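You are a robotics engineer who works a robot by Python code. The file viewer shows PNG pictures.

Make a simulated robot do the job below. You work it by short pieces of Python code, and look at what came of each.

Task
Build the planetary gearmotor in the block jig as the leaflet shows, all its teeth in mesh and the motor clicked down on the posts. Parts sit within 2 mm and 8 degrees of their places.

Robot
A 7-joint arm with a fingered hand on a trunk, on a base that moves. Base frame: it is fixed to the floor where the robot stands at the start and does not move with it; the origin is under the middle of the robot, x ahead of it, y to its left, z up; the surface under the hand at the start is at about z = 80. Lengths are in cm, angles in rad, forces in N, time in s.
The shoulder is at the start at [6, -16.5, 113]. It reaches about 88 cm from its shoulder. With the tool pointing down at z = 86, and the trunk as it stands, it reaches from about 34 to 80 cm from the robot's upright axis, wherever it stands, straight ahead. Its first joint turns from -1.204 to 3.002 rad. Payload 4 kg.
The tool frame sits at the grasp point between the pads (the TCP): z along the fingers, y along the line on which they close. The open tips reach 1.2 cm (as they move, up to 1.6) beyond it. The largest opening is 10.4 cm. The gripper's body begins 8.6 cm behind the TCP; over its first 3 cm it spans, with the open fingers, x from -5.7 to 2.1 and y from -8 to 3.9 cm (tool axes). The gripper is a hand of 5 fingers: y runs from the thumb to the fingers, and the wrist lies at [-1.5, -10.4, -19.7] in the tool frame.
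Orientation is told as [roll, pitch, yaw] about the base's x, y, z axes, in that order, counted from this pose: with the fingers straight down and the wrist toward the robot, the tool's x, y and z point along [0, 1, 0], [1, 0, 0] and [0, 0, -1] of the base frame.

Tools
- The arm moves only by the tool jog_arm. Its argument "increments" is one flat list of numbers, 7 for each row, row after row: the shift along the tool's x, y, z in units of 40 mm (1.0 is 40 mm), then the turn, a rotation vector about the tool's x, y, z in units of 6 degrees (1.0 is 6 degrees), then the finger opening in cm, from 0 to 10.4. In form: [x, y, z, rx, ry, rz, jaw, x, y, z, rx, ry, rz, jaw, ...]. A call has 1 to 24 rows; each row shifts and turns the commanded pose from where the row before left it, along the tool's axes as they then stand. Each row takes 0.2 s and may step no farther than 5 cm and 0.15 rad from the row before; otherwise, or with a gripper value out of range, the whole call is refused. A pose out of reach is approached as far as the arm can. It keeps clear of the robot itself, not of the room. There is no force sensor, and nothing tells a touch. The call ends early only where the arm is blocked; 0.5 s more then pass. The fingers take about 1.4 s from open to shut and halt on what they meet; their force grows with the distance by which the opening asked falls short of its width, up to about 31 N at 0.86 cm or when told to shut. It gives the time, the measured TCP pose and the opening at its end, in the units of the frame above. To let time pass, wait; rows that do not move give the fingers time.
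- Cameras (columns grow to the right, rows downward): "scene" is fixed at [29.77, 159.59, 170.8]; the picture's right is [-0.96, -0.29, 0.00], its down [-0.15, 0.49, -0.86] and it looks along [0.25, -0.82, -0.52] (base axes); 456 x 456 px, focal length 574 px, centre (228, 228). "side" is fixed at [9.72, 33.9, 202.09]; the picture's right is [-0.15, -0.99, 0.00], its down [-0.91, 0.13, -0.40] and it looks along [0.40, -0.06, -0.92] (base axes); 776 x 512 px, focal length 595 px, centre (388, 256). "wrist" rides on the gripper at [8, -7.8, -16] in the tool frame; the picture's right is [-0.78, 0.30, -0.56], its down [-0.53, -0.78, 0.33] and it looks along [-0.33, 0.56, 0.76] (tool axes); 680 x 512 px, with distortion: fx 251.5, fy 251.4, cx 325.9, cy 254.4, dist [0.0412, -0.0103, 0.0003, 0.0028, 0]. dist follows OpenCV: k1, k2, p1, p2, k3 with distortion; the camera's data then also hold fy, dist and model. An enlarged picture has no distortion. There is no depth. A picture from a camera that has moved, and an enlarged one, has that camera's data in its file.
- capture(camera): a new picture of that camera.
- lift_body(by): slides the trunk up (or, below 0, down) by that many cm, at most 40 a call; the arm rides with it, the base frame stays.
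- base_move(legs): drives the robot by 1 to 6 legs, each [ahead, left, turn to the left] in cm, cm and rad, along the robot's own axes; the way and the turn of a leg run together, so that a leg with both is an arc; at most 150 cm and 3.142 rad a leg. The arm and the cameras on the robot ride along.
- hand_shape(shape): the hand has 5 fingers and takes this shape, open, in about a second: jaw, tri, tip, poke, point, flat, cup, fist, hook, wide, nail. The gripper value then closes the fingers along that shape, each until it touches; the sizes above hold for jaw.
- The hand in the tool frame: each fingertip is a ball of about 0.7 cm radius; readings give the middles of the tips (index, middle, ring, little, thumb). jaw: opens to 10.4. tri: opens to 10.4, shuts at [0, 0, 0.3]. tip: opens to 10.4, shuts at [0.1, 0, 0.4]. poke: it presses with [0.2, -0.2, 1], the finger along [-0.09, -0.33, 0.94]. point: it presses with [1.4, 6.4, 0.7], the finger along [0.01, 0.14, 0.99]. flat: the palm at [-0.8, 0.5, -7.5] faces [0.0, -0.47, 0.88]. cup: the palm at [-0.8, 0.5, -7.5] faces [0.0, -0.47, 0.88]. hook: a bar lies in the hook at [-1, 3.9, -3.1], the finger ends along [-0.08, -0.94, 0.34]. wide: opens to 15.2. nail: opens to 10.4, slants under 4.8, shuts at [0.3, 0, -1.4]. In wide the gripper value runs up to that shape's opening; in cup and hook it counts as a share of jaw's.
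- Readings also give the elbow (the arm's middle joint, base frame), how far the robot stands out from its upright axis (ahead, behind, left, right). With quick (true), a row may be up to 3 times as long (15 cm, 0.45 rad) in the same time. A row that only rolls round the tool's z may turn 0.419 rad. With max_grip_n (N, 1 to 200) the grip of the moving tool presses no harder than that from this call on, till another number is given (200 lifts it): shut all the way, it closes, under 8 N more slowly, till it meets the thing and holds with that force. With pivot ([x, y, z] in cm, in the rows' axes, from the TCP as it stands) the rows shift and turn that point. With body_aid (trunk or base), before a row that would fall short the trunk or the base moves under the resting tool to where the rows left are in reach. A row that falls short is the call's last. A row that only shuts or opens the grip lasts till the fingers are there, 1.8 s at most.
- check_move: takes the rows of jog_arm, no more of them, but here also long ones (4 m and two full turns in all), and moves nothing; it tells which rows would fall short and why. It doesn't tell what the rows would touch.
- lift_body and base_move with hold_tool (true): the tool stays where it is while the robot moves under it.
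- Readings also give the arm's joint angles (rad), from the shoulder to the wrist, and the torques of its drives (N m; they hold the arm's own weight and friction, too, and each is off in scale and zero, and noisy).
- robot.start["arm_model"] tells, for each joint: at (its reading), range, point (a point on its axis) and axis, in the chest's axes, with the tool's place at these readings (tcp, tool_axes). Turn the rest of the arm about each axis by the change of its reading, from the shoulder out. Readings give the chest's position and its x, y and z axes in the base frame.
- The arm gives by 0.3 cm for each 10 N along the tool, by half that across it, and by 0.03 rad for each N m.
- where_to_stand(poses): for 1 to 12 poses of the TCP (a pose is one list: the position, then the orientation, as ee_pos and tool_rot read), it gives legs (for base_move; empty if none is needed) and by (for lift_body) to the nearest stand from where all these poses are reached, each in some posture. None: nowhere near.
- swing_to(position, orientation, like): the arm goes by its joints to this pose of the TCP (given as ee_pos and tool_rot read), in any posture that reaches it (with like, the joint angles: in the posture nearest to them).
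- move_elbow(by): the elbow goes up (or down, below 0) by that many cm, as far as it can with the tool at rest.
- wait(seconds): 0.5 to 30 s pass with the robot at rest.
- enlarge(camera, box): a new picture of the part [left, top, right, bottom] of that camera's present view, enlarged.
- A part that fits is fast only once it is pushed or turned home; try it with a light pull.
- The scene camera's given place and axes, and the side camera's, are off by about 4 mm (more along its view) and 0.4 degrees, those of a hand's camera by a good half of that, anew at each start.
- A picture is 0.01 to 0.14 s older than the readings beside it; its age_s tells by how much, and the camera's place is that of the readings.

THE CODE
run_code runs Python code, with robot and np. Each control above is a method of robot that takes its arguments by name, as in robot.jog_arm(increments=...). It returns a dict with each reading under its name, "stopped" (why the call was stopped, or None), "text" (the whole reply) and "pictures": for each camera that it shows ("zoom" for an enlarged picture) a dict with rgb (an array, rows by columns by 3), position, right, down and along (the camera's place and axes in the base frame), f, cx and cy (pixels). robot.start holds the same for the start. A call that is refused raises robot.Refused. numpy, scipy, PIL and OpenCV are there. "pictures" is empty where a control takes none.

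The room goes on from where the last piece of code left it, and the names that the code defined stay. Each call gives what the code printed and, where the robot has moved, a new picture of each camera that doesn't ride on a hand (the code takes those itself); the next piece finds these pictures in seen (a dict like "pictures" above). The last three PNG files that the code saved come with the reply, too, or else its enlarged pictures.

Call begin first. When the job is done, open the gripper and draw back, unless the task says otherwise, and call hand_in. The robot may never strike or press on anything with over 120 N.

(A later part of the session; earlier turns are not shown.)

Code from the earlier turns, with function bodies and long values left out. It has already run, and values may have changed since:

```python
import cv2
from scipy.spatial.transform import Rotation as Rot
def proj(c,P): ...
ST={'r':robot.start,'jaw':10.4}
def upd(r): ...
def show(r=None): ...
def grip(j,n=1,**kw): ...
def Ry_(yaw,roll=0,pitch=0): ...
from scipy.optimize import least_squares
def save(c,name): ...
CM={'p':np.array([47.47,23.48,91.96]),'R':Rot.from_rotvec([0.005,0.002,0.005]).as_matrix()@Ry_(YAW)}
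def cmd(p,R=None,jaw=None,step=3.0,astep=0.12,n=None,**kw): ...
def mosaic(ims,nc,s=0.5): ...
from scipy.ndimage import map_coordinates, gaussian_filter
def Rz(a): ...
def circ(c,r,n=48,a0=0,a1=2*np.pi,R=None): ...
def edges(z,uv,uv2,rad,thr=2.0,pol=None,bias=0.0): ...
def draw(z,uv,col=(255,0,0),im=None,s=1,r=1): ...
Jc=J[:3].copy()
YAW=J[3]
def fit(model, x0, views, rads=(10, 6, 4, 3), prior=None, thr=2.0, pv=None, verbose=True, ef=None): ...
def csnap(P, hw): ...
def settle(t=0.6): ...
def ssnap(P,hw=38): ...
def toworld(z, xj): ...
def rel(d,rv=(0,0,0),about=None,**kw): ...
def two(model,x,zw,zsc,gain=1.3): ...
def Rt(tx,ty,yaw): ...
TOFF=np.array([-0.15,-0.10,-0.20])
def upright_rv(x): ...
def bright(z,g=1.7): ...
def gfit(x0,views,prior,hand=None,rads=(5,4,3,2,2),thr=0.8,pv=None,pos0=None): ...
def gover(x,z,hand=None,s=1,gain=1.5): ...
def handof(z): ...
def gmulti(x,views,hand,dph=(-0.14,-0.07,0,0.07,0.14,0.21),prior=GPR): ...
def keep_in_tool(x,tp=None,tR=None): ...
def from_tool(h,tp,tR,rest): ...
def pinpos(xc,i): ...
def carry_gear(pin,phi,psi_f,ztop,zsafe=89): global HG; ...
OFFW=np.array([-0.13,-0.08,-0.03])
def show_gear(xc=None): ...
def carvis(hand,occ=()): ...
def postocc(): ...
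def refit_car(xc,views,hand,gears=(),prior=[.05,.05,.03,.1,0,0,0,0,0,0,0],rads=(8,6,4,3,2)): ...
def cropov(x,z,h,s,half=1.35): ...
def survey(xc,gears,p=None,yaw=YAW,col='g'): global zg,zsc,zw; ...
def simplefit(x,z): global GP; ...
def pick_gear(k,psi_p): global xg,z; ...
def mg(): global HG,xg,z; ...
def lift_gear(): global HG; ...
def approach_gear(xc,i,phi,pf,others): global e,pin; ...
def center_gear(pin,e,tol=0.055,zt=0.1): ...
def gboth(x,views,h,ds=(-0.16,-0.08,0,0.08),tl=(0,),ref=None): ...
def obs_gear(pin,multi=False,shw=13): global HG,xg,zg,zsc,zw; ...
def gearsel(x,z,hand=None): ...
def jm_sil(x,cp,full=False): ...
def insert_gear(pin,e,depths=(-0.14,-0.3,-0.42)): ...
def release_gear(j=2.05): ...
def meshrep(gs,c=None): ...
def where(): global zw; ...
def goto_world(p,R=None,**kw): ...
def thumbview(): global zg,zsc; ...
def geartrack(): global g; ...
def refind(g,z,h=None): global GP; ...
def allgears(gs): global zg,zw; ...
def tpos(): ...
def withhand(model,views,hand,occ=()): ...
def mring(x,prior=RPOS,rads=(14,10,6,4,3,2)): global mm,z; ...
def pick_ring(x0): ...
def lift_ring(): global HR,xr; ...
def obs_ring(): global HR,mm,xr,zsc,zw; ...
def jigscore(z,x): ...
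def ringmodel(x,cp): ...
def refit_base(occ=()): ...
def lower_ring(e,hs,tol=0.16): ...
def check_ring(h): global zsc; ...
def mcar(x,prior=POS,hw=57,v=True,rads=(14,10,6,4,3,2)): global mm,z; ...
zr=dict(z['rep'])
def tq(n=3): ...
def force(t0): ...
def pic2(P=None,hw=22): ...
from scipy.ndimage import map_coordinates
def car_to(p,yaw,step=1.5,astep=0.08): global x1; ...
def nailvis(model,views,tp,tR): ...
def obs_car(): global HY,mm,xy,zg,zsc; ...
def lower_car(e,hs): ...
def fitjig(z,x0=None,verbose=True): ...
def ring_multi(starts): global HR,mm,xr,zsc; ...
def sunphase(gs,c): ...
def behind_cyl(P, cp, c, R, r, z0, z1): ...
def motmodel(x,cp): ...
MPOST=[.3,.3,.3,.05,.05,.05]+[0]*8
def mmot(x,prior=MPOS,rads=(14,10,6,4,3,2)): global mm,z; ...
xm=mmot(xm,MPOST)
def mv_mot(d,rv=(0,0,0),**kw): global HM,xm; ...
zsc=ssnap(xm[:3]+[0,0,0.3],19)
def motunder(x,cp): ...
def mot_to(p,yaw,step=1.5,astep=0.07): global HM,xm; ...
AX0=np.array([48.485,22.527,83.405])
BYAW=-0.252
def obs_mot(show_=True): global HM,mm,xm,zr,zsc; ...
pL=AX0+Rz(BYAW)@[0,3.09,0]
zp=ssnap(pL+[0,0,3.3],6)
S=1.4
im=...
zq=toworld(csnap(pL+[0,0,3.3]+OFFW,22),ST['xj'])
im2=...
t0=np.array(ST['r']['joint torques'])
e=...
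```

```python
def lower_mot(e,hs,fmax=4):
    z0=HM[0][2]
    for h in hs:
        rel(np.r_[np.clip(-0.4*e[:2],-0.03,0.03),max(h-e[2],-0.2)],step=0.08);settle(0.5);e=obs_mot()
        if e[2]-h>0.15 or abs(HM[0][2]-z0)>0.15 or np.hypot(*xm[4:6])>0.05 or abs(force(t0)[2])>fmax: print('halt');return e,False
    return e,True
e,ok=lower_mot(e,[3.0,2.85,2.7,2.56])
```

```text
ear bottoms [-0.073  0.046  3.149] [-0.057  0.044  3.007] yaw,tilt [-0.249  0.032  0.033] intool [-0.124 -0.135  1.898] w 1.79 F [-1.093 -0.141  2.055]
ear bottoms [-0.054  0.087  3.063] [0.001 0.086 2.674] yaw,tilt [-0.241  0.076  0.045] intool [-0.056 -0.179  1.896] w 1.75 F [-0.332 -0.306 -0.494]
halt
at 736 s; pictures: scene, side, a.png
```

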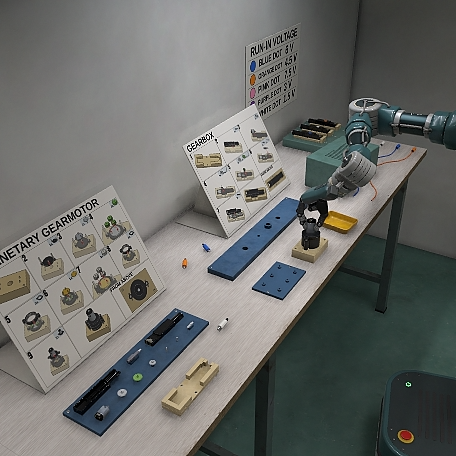

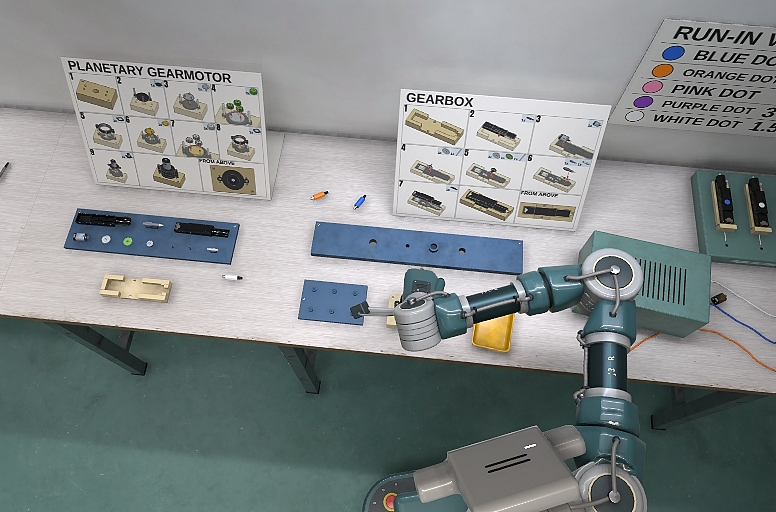

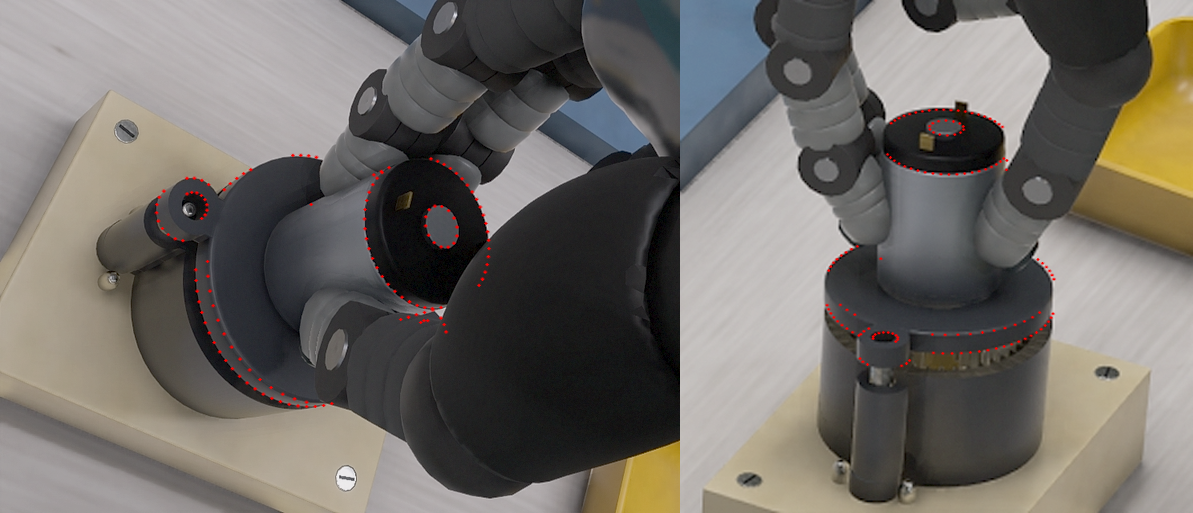

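```python
tp,tR=where()
R=Rt(xm[4],xm[5],xm[3]);earL=xm[:3]+R@[0,3.09,-xm[7]]
rel([0.04,-0.07,0.05],0.85*upright_rv(xm)+[0,0,0.7*(BYAW-xm[3])],about=earL-tp,astep=0.02,step=0.1);settle(0.6);e=obs_mot()
```

```text
ear bottoms [-0.026 -0.01   3.099] [-0.061  0.007  2.792] yaw,tilt [-0.258  0.049 -0.007] intool [-0.032 -0.214  1.976] w 1.6 F [-0.465  0.848  0.831]
at 738 s; pictures: scene, side, a.png
```

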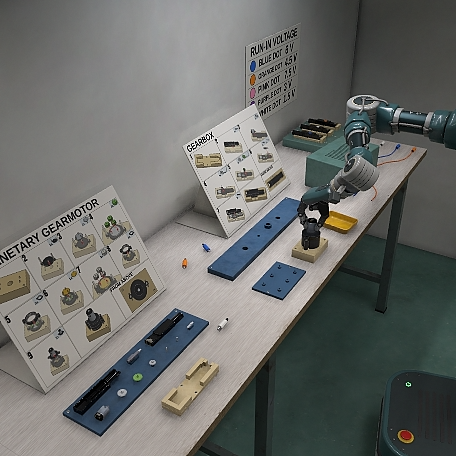

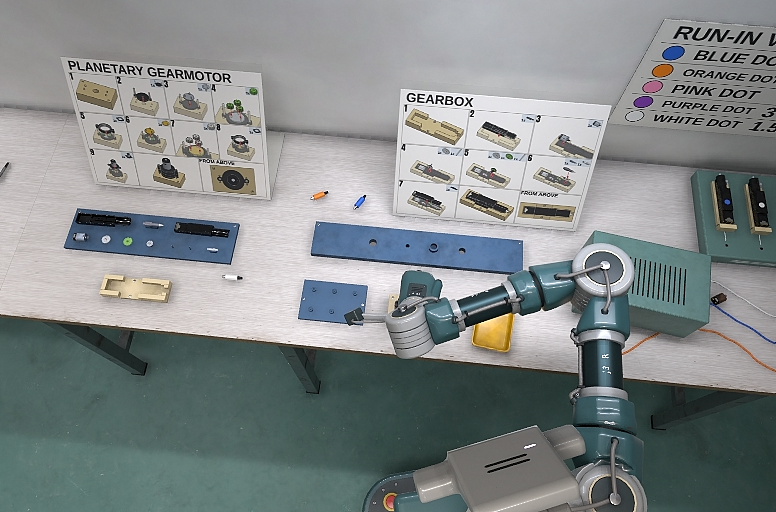

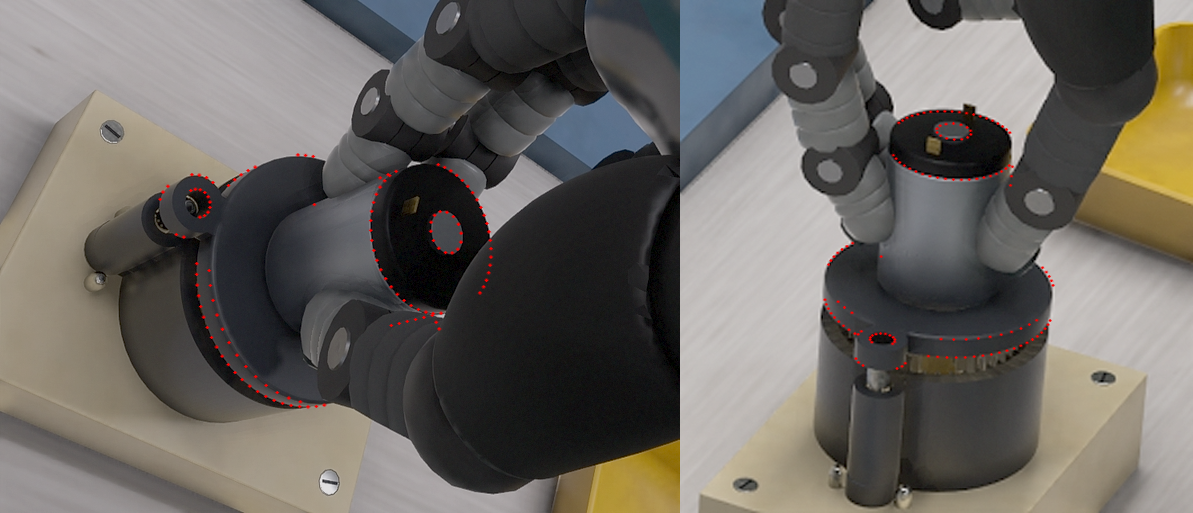

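```python
grip(2.3);settle(0.5);e=obs_mot();grip(2.9);settle(0.8)
def mot_multi(starts,view=None):
    global xm,HM,zsc,mm,zr
    tp,tR=where();zr=toworld(csnap(AX0+[0,0,4.0]+OFFW,85),ST['xj']);zsc=ssnap(AX0+[0,0,3.6],19)
    mm=withhand(motmodel,[zr,zsc],handof(zr),[(AX0+Rz(BYAW)@[0,s*3.09,2.8],AX0+Rz(BYAW)@[0,s*3.09,3.2],0.3) for s in (1,-1)]);res=[]
    for h,tx,ty in starts:
        x,_=fit(mm,np.r_[AX0+[0,0,h+xm[7]],BYAW,tx,ty,xm[6:]],[zr,zsc],prior=[.1,.1,.2,.02,.05,.05]+[0]*8,rads=(6,4,3,2),thr=1.0,verbose=False)
        sc=0
        for z in (zr,zsc):
            m=mm(x,z['position']);E,n,ok=edges(z,proj(z,m[0]),proj(z,m[0]+0.01*m[1]),2,1.0,m[2],bias=0.3);sc+=((np.abs(((proj(z,m[0])-E)*n).sum(1))<0.8)&ok&m[3]).sum()
        res.append((sc,x))
    sc,xm=max(res,key=lambda a:a[0]);HM=keep_in_tool(xm,tp,tR)
    R=Rt(xm[4],xm[5],xm[3]);E=[xm[:3]+R@[0,s*3.09,-xm[7]]-(AX0+Rz(BYAW)@[0,s*3.09,0]) for s in (1,-1)]
    print([int(a) for a,b in res],'ear bottoms',E[0],E[1],'yaw,tilt',xm[3:6],'intool',HM[0])
    two(mm,xm,zr,zsc,1.6)
mot_multi([(2.95,0.05,0),(2.95,0,0),(2.8,0,0),(2.65,0,0),(2.5,0,0),(2.38,0,0)])
```

```text
ear bottoms [-0.074 -0.052  2.923] [ 0.024 -0.056  2.422] yaw,tilt [-0.235  0.088  0.018] intool [-0.057 -0.185  2.28 ] w 2.18 F [-0.482  0.525  1.19 ]
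[56, 65, 68, 104, 115, 110] ear bottoms [-0.067  0.005  2.451] [-0.066  0.005  2.448] yaw,tilt [-0.252  0.     0.   ] intool [ 0.028 -0.279  2.493]
at 741 s; pictures: scene, side, a.png
```

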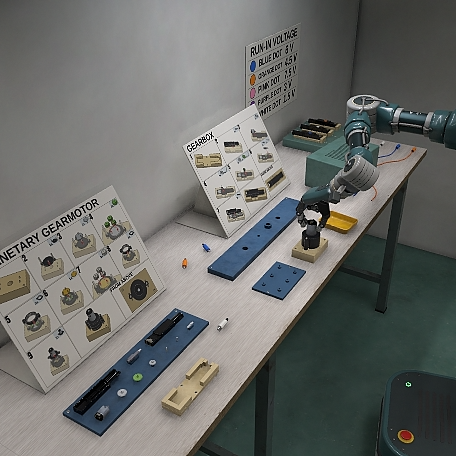

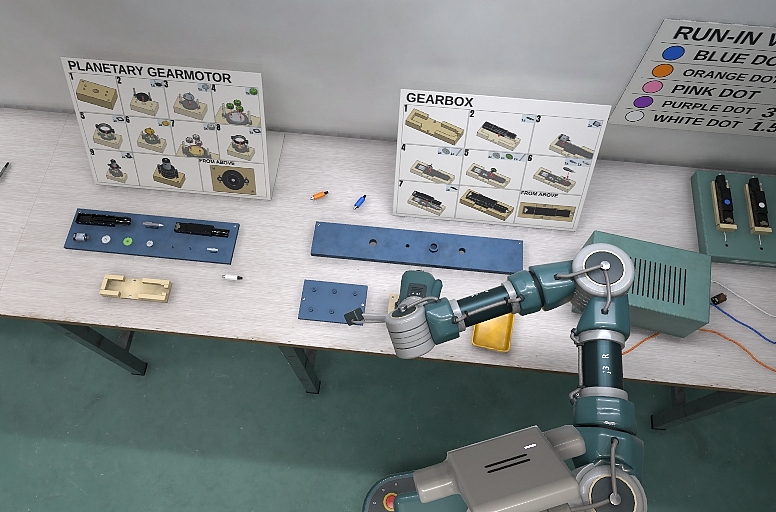

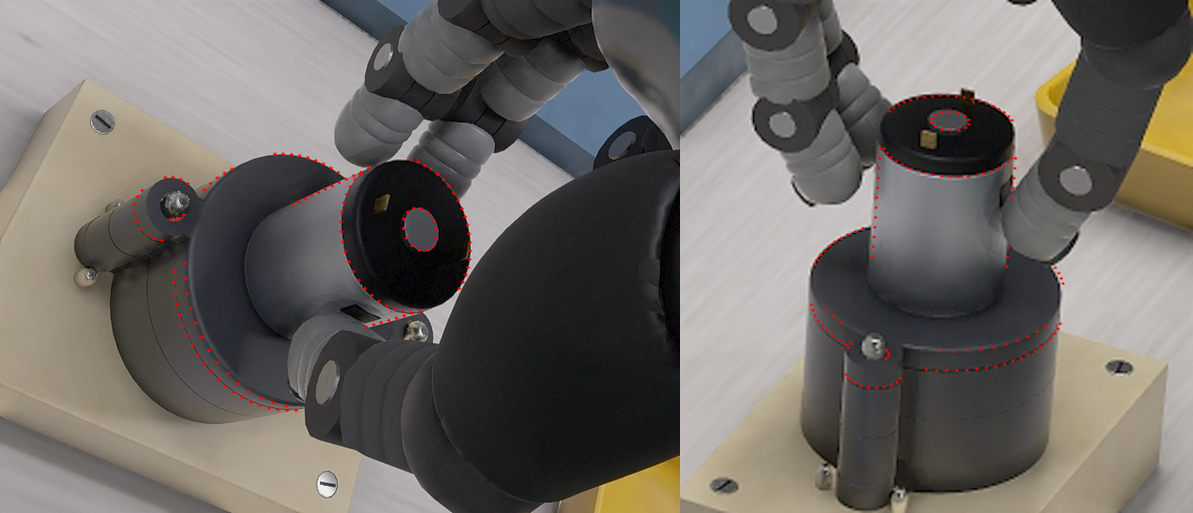

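```python
grip(5.0);settle(0.4);rel([0,0,2],step=0.6);rel([0,0,4],step=1.5)
cmd(Jc+[0.5,-3,12.0],Ry_(YAW),jaw=7);settle()
mot_multi([(2.45,0,0),(2.38,0,0)])
def fixedzoom(P=AX0+[0,0,4.0],hw=17,n=3):
    zz=[ssnap(P,hw) for i in range(n)];q=dict(zz[0]);q['rgb']=np.mean([a['rgb'].astype(float) for a in zz],0);return q
ZB=fixedzoom();xm_before=xm.copy()
zq=toworld(csnap(AX0+Rz(BYAW)@[-1.0,2.2,2.2]+OFFW,32),ST['xj'])
save(np.hstack([bright(zq,1.9).astype(np.uint8),cv2.resize(bright(ZB,1.8).astype(np.uint8),(513,513),interpolation=cv2.INTER_CUBIC)]),'b.png')
```

```text
Traceback (most recent call last):
  File "code148", line 1, in <module>
    grip(5.0);settle(0.4);rel([0,0,2],step=0.6);rel([0,0,4],step=1.5)
              ~~~~~~^^^^^
  File "code23", line 4, in settle
    def settle(t=0.6): upd(robot.wait(seconds=t))
                           ~~~~~~~~~~^^^^^^^^^^^
Refused: 0.4 is not a number from 0.5 to 30
at 742 s; pictures: scene, side
```

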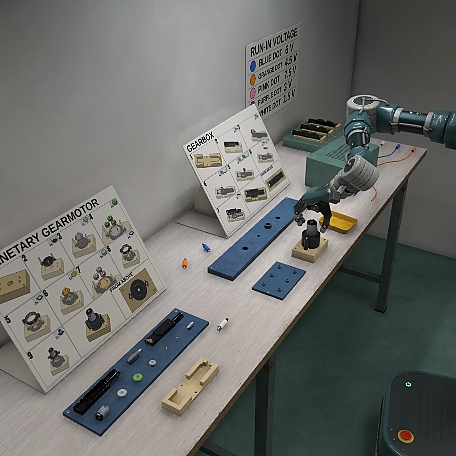

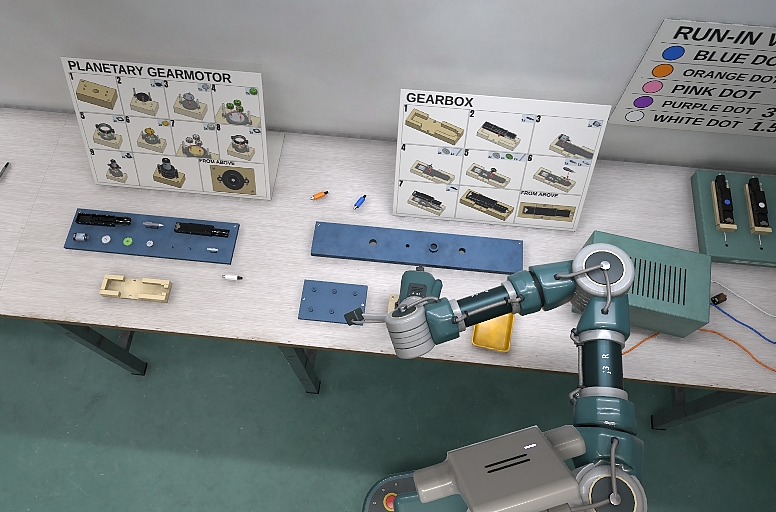

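```python
rel([0,0,2],step=0.6);rel([0,0,4],step=1.5)
cmd(Jc+[0.5,-3,12.0],Ry_(YAW),jaw=7);settle()
mot_multi([(2.45,0,0),(2.38,0,0)])
def fixedzoom(P=AX0+[0,0,4.0],hw=17,n=3):
    zz=[ssnap(P,hw) for i in range(n)];q=dict(zz[0]);q['rgb']=np.mean([a['rgb'].astype(float) for a in zz],0);return q
ZB=fixedzoom();xm_before=xm.copy()
zq=toworld(csnap(AX0+Rz(BYAW)@[-1.0,2.2,2.2]+OFFW,32),ST['xj'])
save(np.hstack([bright(zq,1.9).astype(np.uint8),cv2.resize(bright(ZB,1.8).astype(np.uint8),(513,513),interpolation=cv2.INTER_CUBIC)]),'b.png')
```

```text
[121, 120] ear bottoms [-0.04   0.     2.447] [-0.038 -0.     2.409] yaw,tilt [-0.252  0.005 -0.005] intool [ 2.527 -1.311  8.852]
at 745 s; pictures: scene, side, a.png, b.png
```

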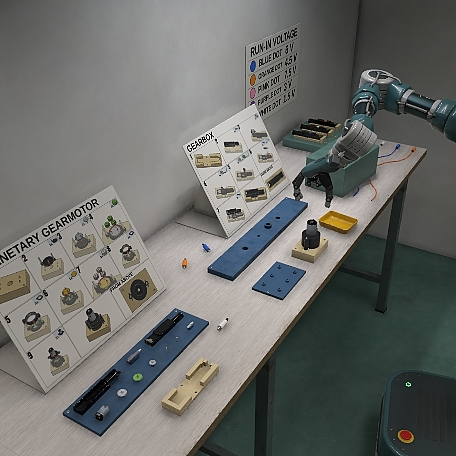

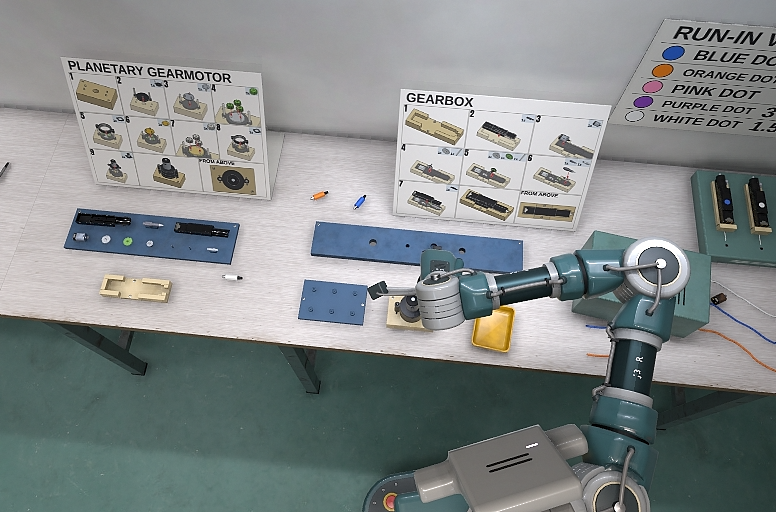

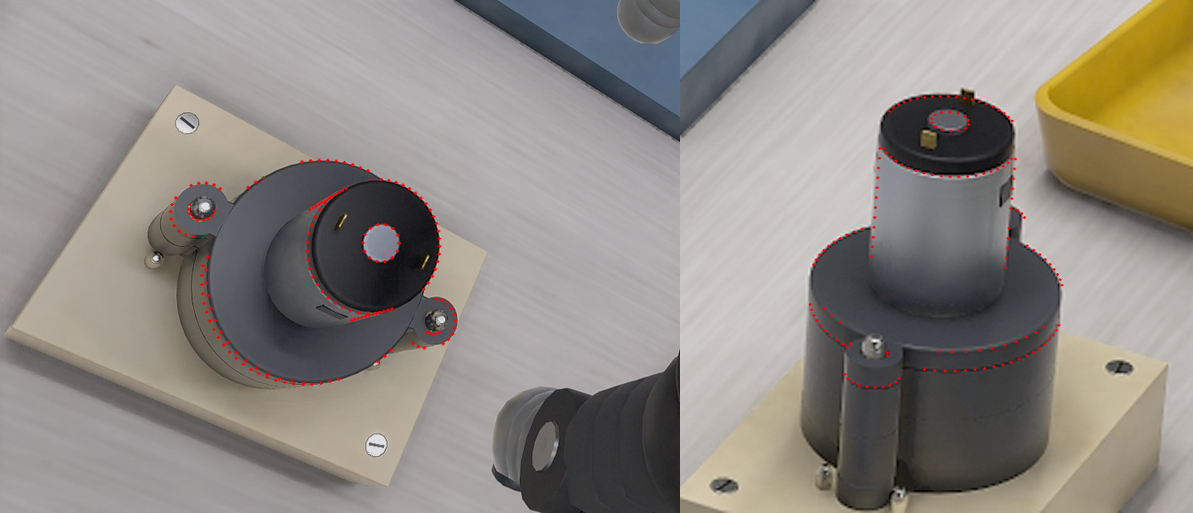

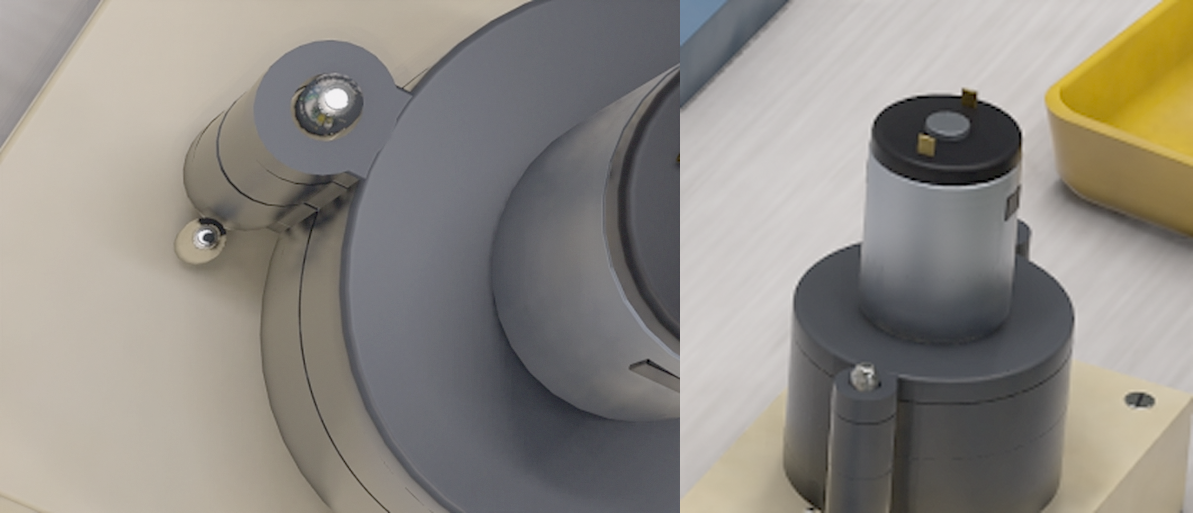

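```python
upd(robot.hand_shape(shape='poke'));show();ST['jaw']=10.4
R=Ry_(YAW);top=xm[:3]+[0,0,xm[9]+0.17]
tipc=np.array(ST['r']['fingertips'][0])+TOFF;print(top,tipc)
cmd(np.r_[(top-R@tipc)[:2]+OFFW[:2],CM['p'][2]],R);cmd(top+[0,0,0.674+1.0]-R@tipc+OFFW,step=0.8);settle()
def obs_poke():
    global zsc,zr
    tp,tR=where();c=tp+tR@(np.array(ST['r']['fingertips'][0])+TOFF)
    zr=toworld(csnap(top+OFFW,50),ST['xj']);zsc=ssnap(top+[0,0,0.3],12);ims=[]
    for q in (zr,zsc):
        s=513/q['rgb'].shape[0];im=cv2.resize(bright(q,1.5).astype(np.uint8),None,fx=s,fy=s,interpolation=cv2.INTER_CUBIC)
        d=c-q['position'];d/=np.linalg.norm(d);a=np.cross(d,[0,0,1]);a/=np.linalg.norm(a);b=np.cross(d,a);an=np.linspace(0,6.28,30)
        im=draw(q,proj(q,c+0.674*(np.cos(an)[:,None]*a+np.sin(an)[:,None]*b)),im=im,s=s);im=draw(q,proj(q,circ(top,0.39,14)[0]),(0,255,0),im,s=s);ims.append(im)
    save(mosaic(ims,2,1),'a.png');e=c-top-[0,0,0.674];print('tip-top',e,'F',force(t0),'tips',ST['r']['fingertips'][0]);return e
t0=np.array(ST['r']['joint torques']);e=obs_poke();show()
```

```text
t 747.0 pos [49.01, 19.72, 95.07] rot [-0.002, 0.005, -0.264] w 0.0 
 tips [[0.05, 0.56, 0.52], [-0.89, -0.49, -4.16], [-2.42, -0.65, -4.97], [-3.88, -0.94, -5.65], [1.18, 0.17, -4.0]] 
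 q [1.723, 0.515, -1.679, 2.122, 1.052, -1.665, 1.861] tq [15.01, -0.16, 6.69, -2.57, -0.69, -0.19, -0.09] elb [37.16, -10.87, 118.18]
[48.444 22.525 90.202] [-0.1   0.46  0.32]
tip-top [-0.539  0.43   1.652] F [-0. -0. -0.] tips [0.18, 0.07, 0.31]
t 749.8 pos [47.99, 22.89, 92.71] rot [-0.001, 0.008, -0.263] w 0.0 
 tips [[0.18, 0.07, 0.31], [-0.87, -0.48, -4.71], [-2.49, -0.7, -5.55], [-3.72, -0.83, -6.21], [0.56, -0.31, -4.09]] 
 q [1.686, 0.408, -1.71, 2.1, 1.021, -1.682, 1.951] tq [15.3, 0.52, 6.52, -1.99, -0.65, -0.24, 0.0] elb [38.93, -7.31, 116.72]
at 750 s; pictures: scene, side, a.png
```

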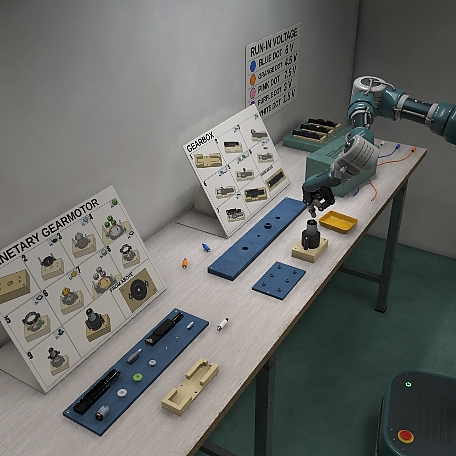

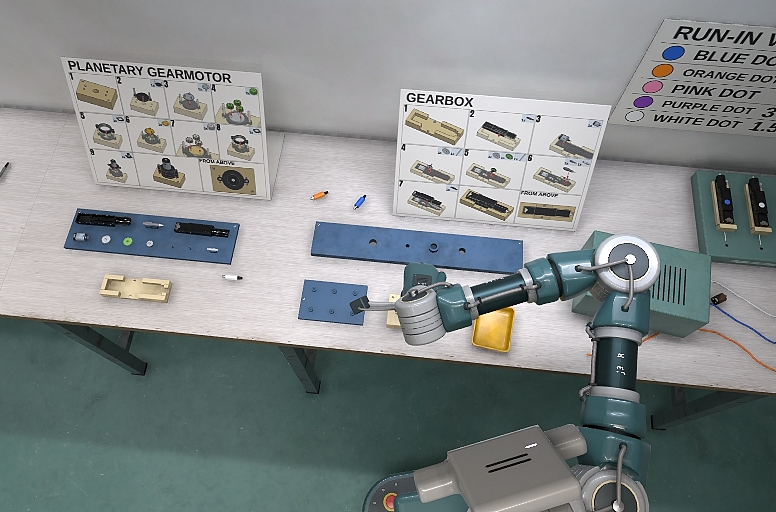

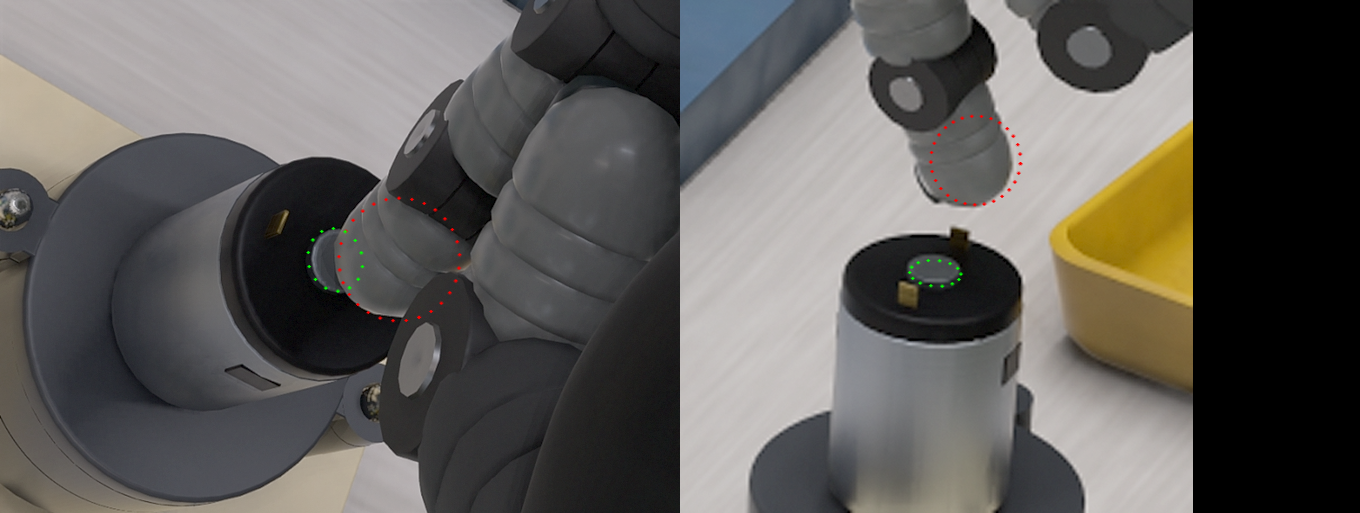

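```python
settle(1.0);e=obs_poke()
bias=np.array([0.1,-0.02,0])
rel(np.r_[-(e+bias)[:2],0.7-e[2]],step=0.5);settle(0.7);e=obs_poke()
rel(np.r_[-0.7*(e+bias)[:2],0.3-e[2]],step=0.2);settle(0.7);e=obs_poke()
```

```text
tip-top [-0.535  0.414  1.651] F [-0.206 -0.084  0.931] tips [0.18, 0.07, 0.31]
tip-top [-0.082 -0.074  0.619] F [-0.33  -0.379  0.089] tips [0.18, 0.07, 0.31]
tip-top [-0.058 -0.047  0.226] F [-0.398 -0.095  0.569] tips [0.18, 0.07, 0.31]
at 754 s; pictures: scene, side, a.png
```

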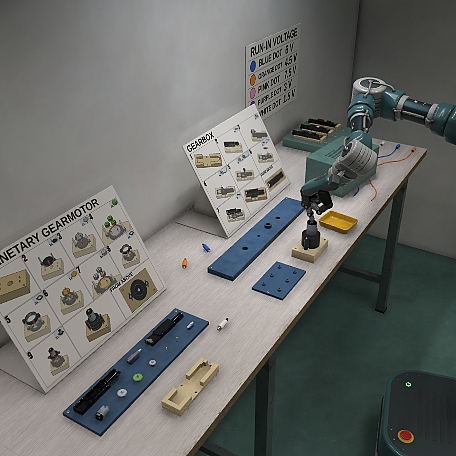

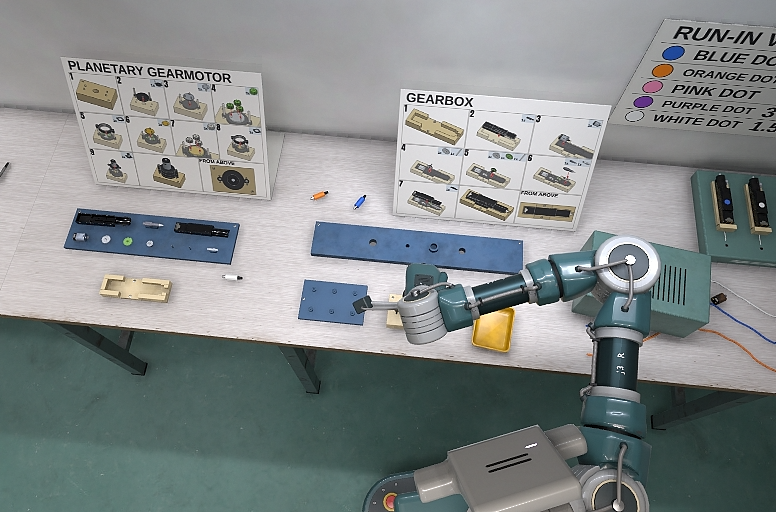

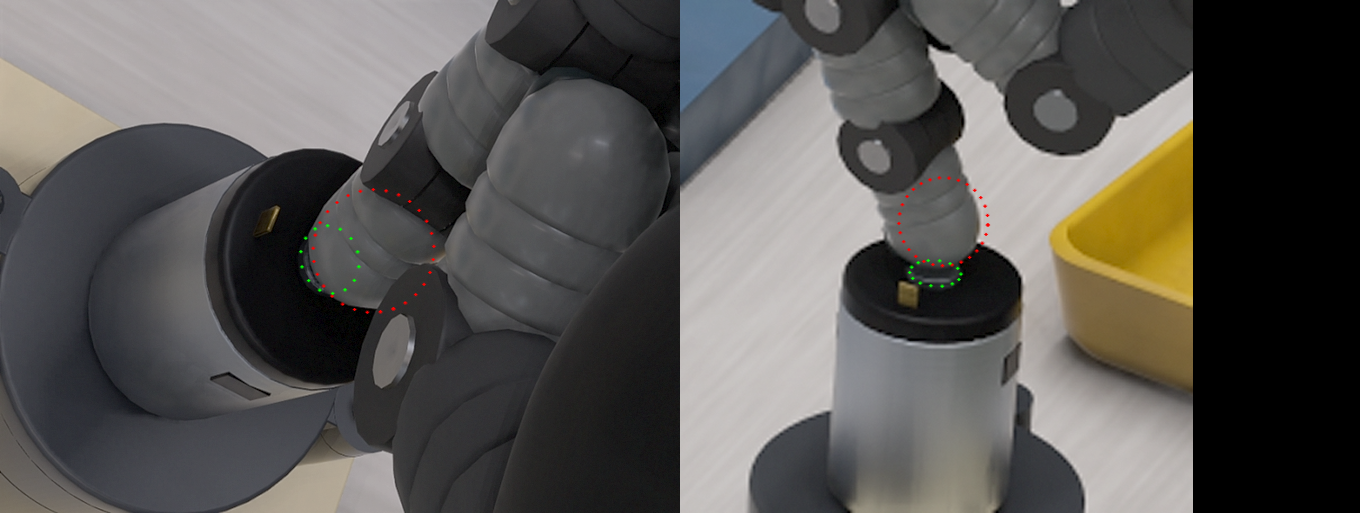

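```python
def shift_of(A,B,P,hw=(40,14)):
    u,v=np.round(proj(A,np.array([P]))[0]).astype(int);a=gaussian_filter(A['rgb'].astype(float).mean(2),0.8);b=gaussian_filter(B['rgb'].astype(float).mean(2),0.8)
    yy,xx=np.mgrid[v-hw[1]:v+hw[1],u-hw[0]:u+hw[0]];ref=a[yy,xx].ravel()
    f=lambda p:(p[2]*map_coordinates(b,[yy.ravel()+p[1],xx.ravel()+p[0]],order=1)+p[3]-ref)
    s=least_squares(f,[0.3,0.3,1,0],diff_step=None,x_scale=[1,1,.01,1]);k=A['f']/np.linalg.norm(P-A['position'])
    return s.x[0]/k,-s.x[1]/k/0.85
dc=ZB['position']-top;dc[2]=0;dc/=np.linalg.norm(dc)
Pcap=xm[:3]+[0,0,xm[9]-0.3]+dc*1.38;Ppost=AX0+Rz(BYAW)@[0,3.09,3.1]
def drop():
    q=fixedzoom(n=2);return q,shift_of(ZB,q,Pcap,(66,12)),shift_of(ZB,q,Ppost+[0,0,0.1],(12,7))
t0=np.array(ST['r']['joint torques']);zc0=CM['p'][2];print(drop()[1:])
for i in range(8):
    rel([0,0,-0.15],step=0.08);settle(0.5);F=force(t0);q,d1,d2=drop()
    print('%.2f'%(zc0-CM['p'][2]),'F',F,'cap',np.round(d1,3),'post',np.round(d2,3),'tip',ST['r']['fingertips'][0],ST['r']['ee_pos'])
    if F[2]>18 or F[2]<-18 or np.hypot(*F[:2])>7 or abs(d1[0])>0.15: break
e=obs_poke()
```

```text
((np.float64(0.0023481912631813182), np.float64(-0.0020471923533104276)), (np.float64(-0.0008396788936107836), np.float64(-0.0019769790283181705)))
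0.15 F [ 0.126 -0.116  0.115] cap [ 0.004 -0.001] post [-0.001 -0.002] tip [0.12, -0.06, 0.37] [48.4, 22.45, 91.03]
0.30 F [-0.075  1.262  1.802] cap [0.003 0.   ] post [-0.001 -0.   ] tip [0.28, -0.12, 0.31] [48.19, 22.49, 90.98]
0.45 F [0.05  0.433 3.191] cap [-0.003 -0.001] post [-0.007 -0.   ] tip [0.18, 0.09, 0.39] [48.24, 22.48, 91.0]
0.60 F [-1.231 -0.276  7.179] cap [-0.007 -0.   ] post [-0.006 -0.003] tip [0.16, -0.04, 0.32] [48.45, 22.46, 90.97]
0.75 F [-1.299 -0.322 12.069] cap [-0.011 -0.002] post [-0.012 -0.005] tip [0.18, 0.03, 0.29] [48.32, 22.44, 91.06]
0.90 F [-2.037 -1.941 15.103] cap [-0.023 -0.007] post [-0.024 -0.008] tip [0.23, -0.16, 0.28] [48.55, 22.34, 90.96]
1.05 F [ 2.027 -3.022 15.953] cap [-0.003 -0.019] post [-0.025 -0.012] tip [0.35, -0.18, 0.18] [48.61, 22.43, 90.8]
1.20 F [ 5.576 -4.355 19.278] cap [ 0.163 -0.11 ] post [ 0.06  -0.066] tip [0.29, -0.47, 0.11] [48.77, 22.39, 90.8]
tip-top [-0.041  0.11  -0.008] F [ 5.576 -4.355 19.278] tips [0.29, -0.47, 0.11]
at 765 s; pictures: scene, side, a.png
```

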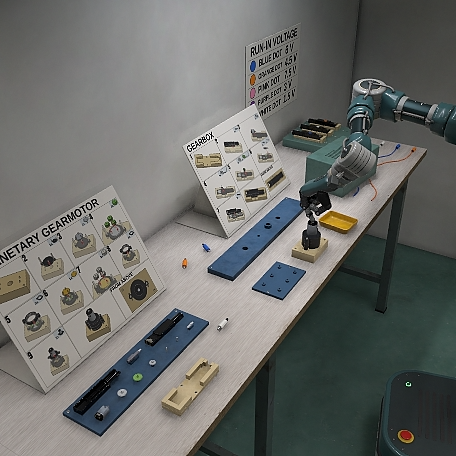

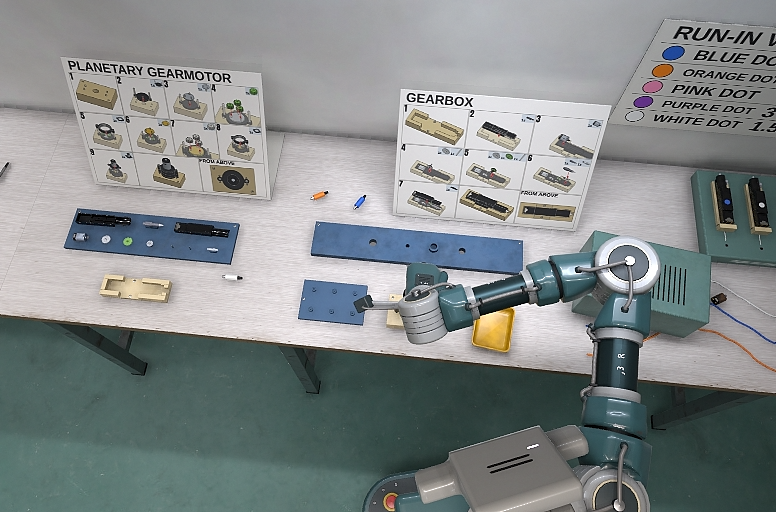

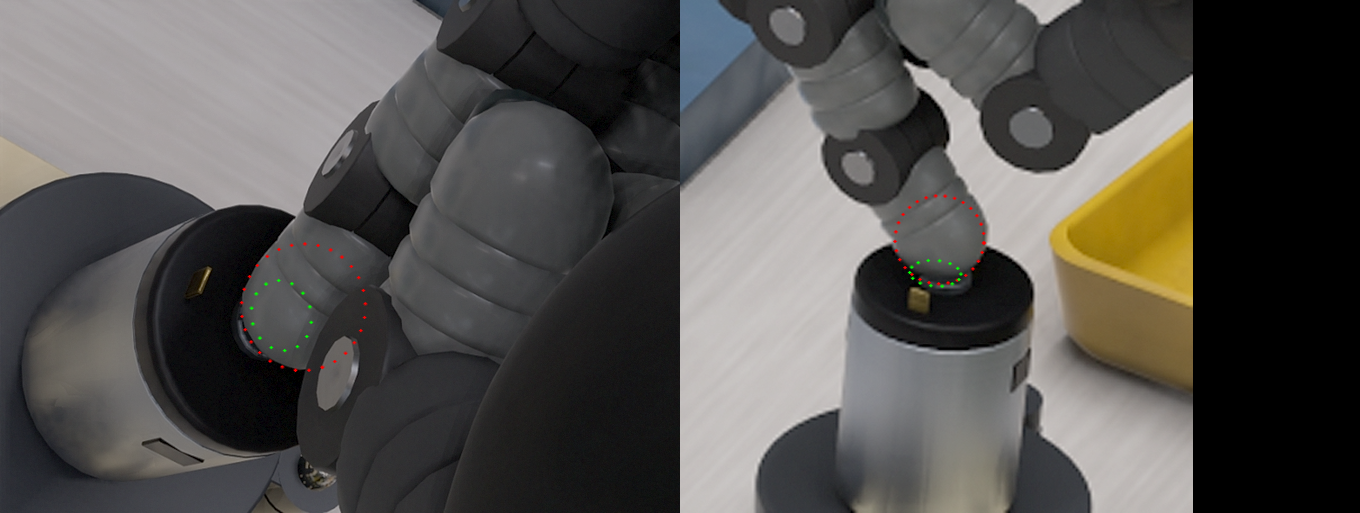

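```python
for d in (0.3,0.4,0.7):
    rel([0,0,d],step=0.1);settle(0.5);q,d1,d2=drop();print('%.2f'%(zc0-CM['p'][2]),'F',force(t0),'cap',np.round(d1,3),'post',np.round(d2,3))
rel([0,0,2.5],step=1);settle(0.5);q,d1,d2=drop();print(d1,d2)
save(np.hstack([cv2.resize(bright(v,1.8).astype(np.uint8),None,fx=1.5,fy=1.5,interpolation=cv2.INTER_CUBIC) for v in (ZB,q)]),'a.png')
```

```text
0.90 F [ 4.079 -1.742 10.432] cap [ 0.012 -0.02 ] post [ 0.207 -0.079]
0.50 F [ 2.47  -0.669  2.256] cap [ 0.053 -0.05 ] post [ 0.003 -0.035]
-0.20 F [ 0.223 -0.106  0.091] cap [ 0.048 -0.049] post [ 0.002 -0.032]
(np.float64(0.04657118457815932), np.float64(-0.04834162625429413)) (np.float64(0.002219040052427202), np.float64(-0.03167862933720619))
at 773 s; pictures: scene, side, a.png
```

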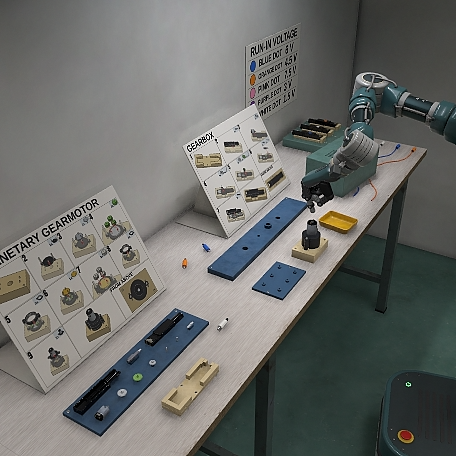

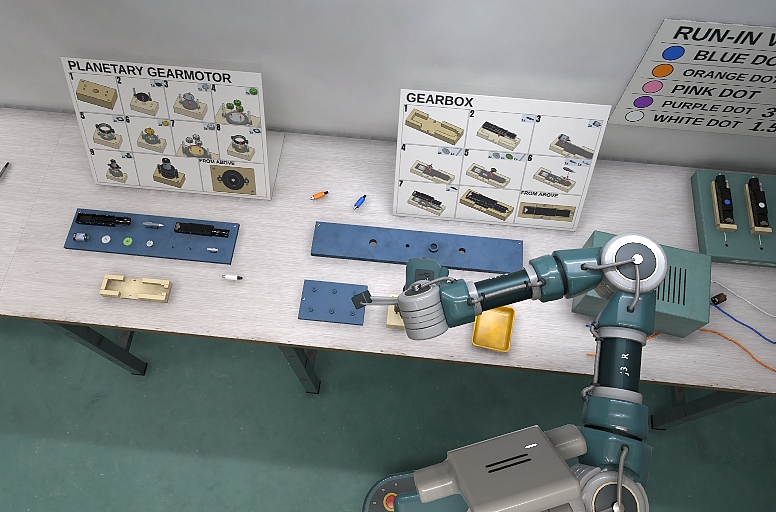

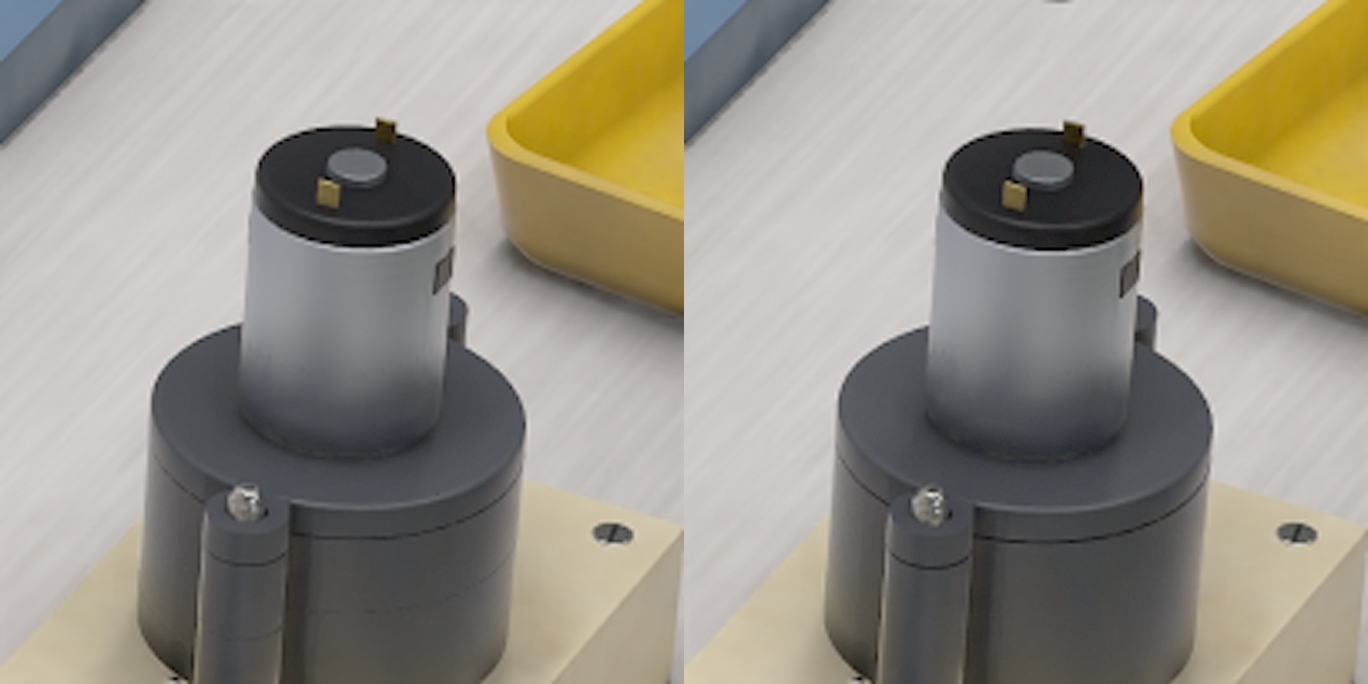

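```python
rel([0,0,1.0]);upd(robot.hand_shape(shape='tri'));ST['jaw']=10.4;settle(0.5);grip(5.0)
mot_multi([(2.45,0,0),(2.38,0,0)])
R=Ry_(BYAW)@Rot.from_rotvec([-0.02,0,0]).as_matrix();OFFM=np.array([-0.14,-0.08,1.6])
p=xm[:3]-R@OFFM+OFFW
cmd(np.r_[p[:2],CM['p'][2]],R);cmd(p+[0,0,1.0],step=1.0);settle()
for i in range(4):
    mot_multi([(2.42,0,0)]);e=HM[0]-OFFM
    if np.abs(e).max()<0.06: break
    rel((0.8 if i else 1)*R@e,step=0.5);settle()
mot_multi([(2.42,0,0)])
```

```text
[147, 152] ear bottoms [-0.069  0.057  2.454] [-0.101  0.066  2.451] yaw,tilt [-0.257  0.001  0.001] intool [0.145 0.002 8.562]
[124] ear bottoms [-0.058  0.066  2.456] [-0.135  0.086  2.435] yaw,tilt [-0.265  0.004  0.003] intool [-0.169 -0.061  2.71 ]
[117] ear bottoms [-0.062  0.044  2.443] [-0.127  0.062  2.435] yaw,tilt [-0.263  0.002  0.003] intool [-0.038 -0.112  1.663]
[128] ear bottoms [-0.062  0.04   2.439] [-0.13   0.057  2.437] yaw,tilt [-0.263  0.001  0.003] intool [-0.182 -0.093  1.627]
[140] ear bottoms [-0.062  0.05   2.45 ] [-0.147  0.072  2.455] yaw,tilt [-0.266 -0.     0.003] intool [-0.173 -0.104  1.614]
at 782 s; pictures: scene, side, a.png
```

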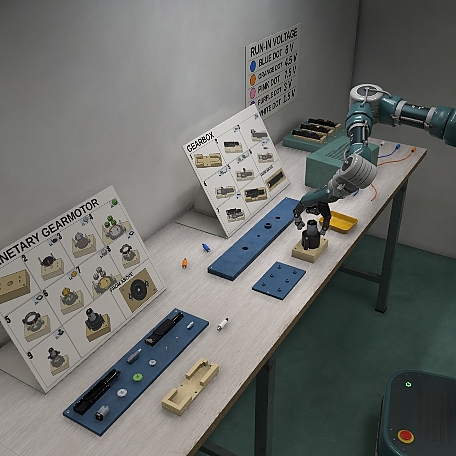

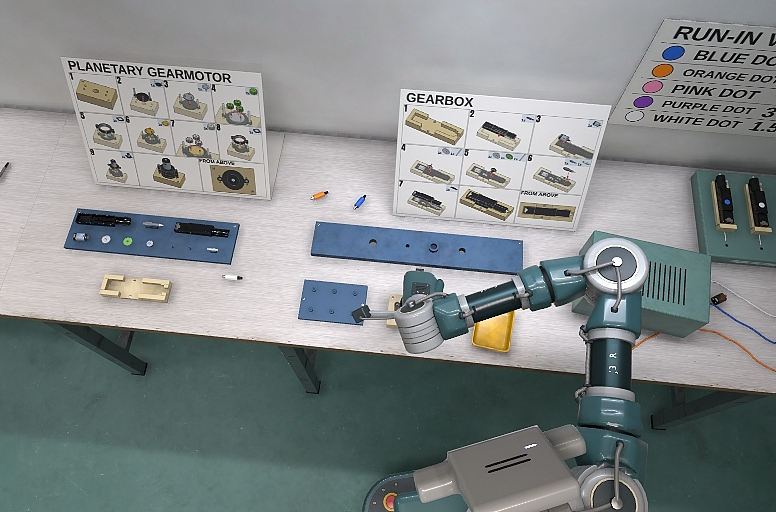

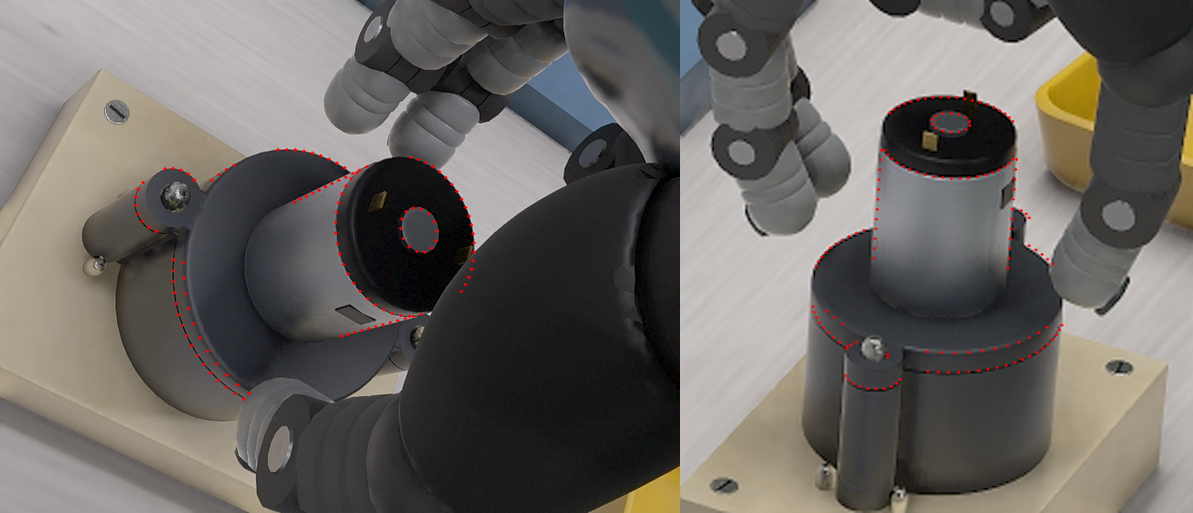

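```python
Z0=fixedzoom(AX0+[0,0,2.4],19,2)
grip(3.3);grip(0,max_grip_n=7);settle(1.0);t0=np.array(ST['r']['joint torques']);e=obs_mot()
rel([0.04,-0.02,0.2],step=0.07);settle(0.6);e=obs_mot()
if e[2]<2.62: rel([0,0,0.15],step=0.07);settle(0.6);e=obs_mot()
Z1=fixedzoom(AX0+[0,0,2.4],19,2)
save(np.hstack([cv2.resize(bright(v,1.8).astype(np.uint8),None,fx=1.5,fy=1.5,interpolation=cv2.INTER_CUBIC) for v in (Z0,Z1)]),'b.png')
```

```text
ear bottoms [-0.058  0.016  2.427] [-0.116  0.031  2.443] yaw,tilt [-0.262 -0.002  0.002] intool [-0.192 -0.106  1.679] w 1.95 F [-0. -0. -0.]
ear bottoms [-0.025  0.081  2.493] [-0.096  0.1    2.451] yaw,tilt [-0.264  0.009  0.008] intool [-0.199 -0.086  1.738] w 1.89 F [-0.066  0.053 -2.954]
ear bottoms [0.017 0.002 2.704] [-0.054  0.02   2.698] yaw,tilt [-0.264  0.004  0.011] intool [-0.213 -0.084  1.721] w 1.89 F [-0.339 -0.125 -3.245]
at 790 s; pictures: scene, side, a.png, b.png
```

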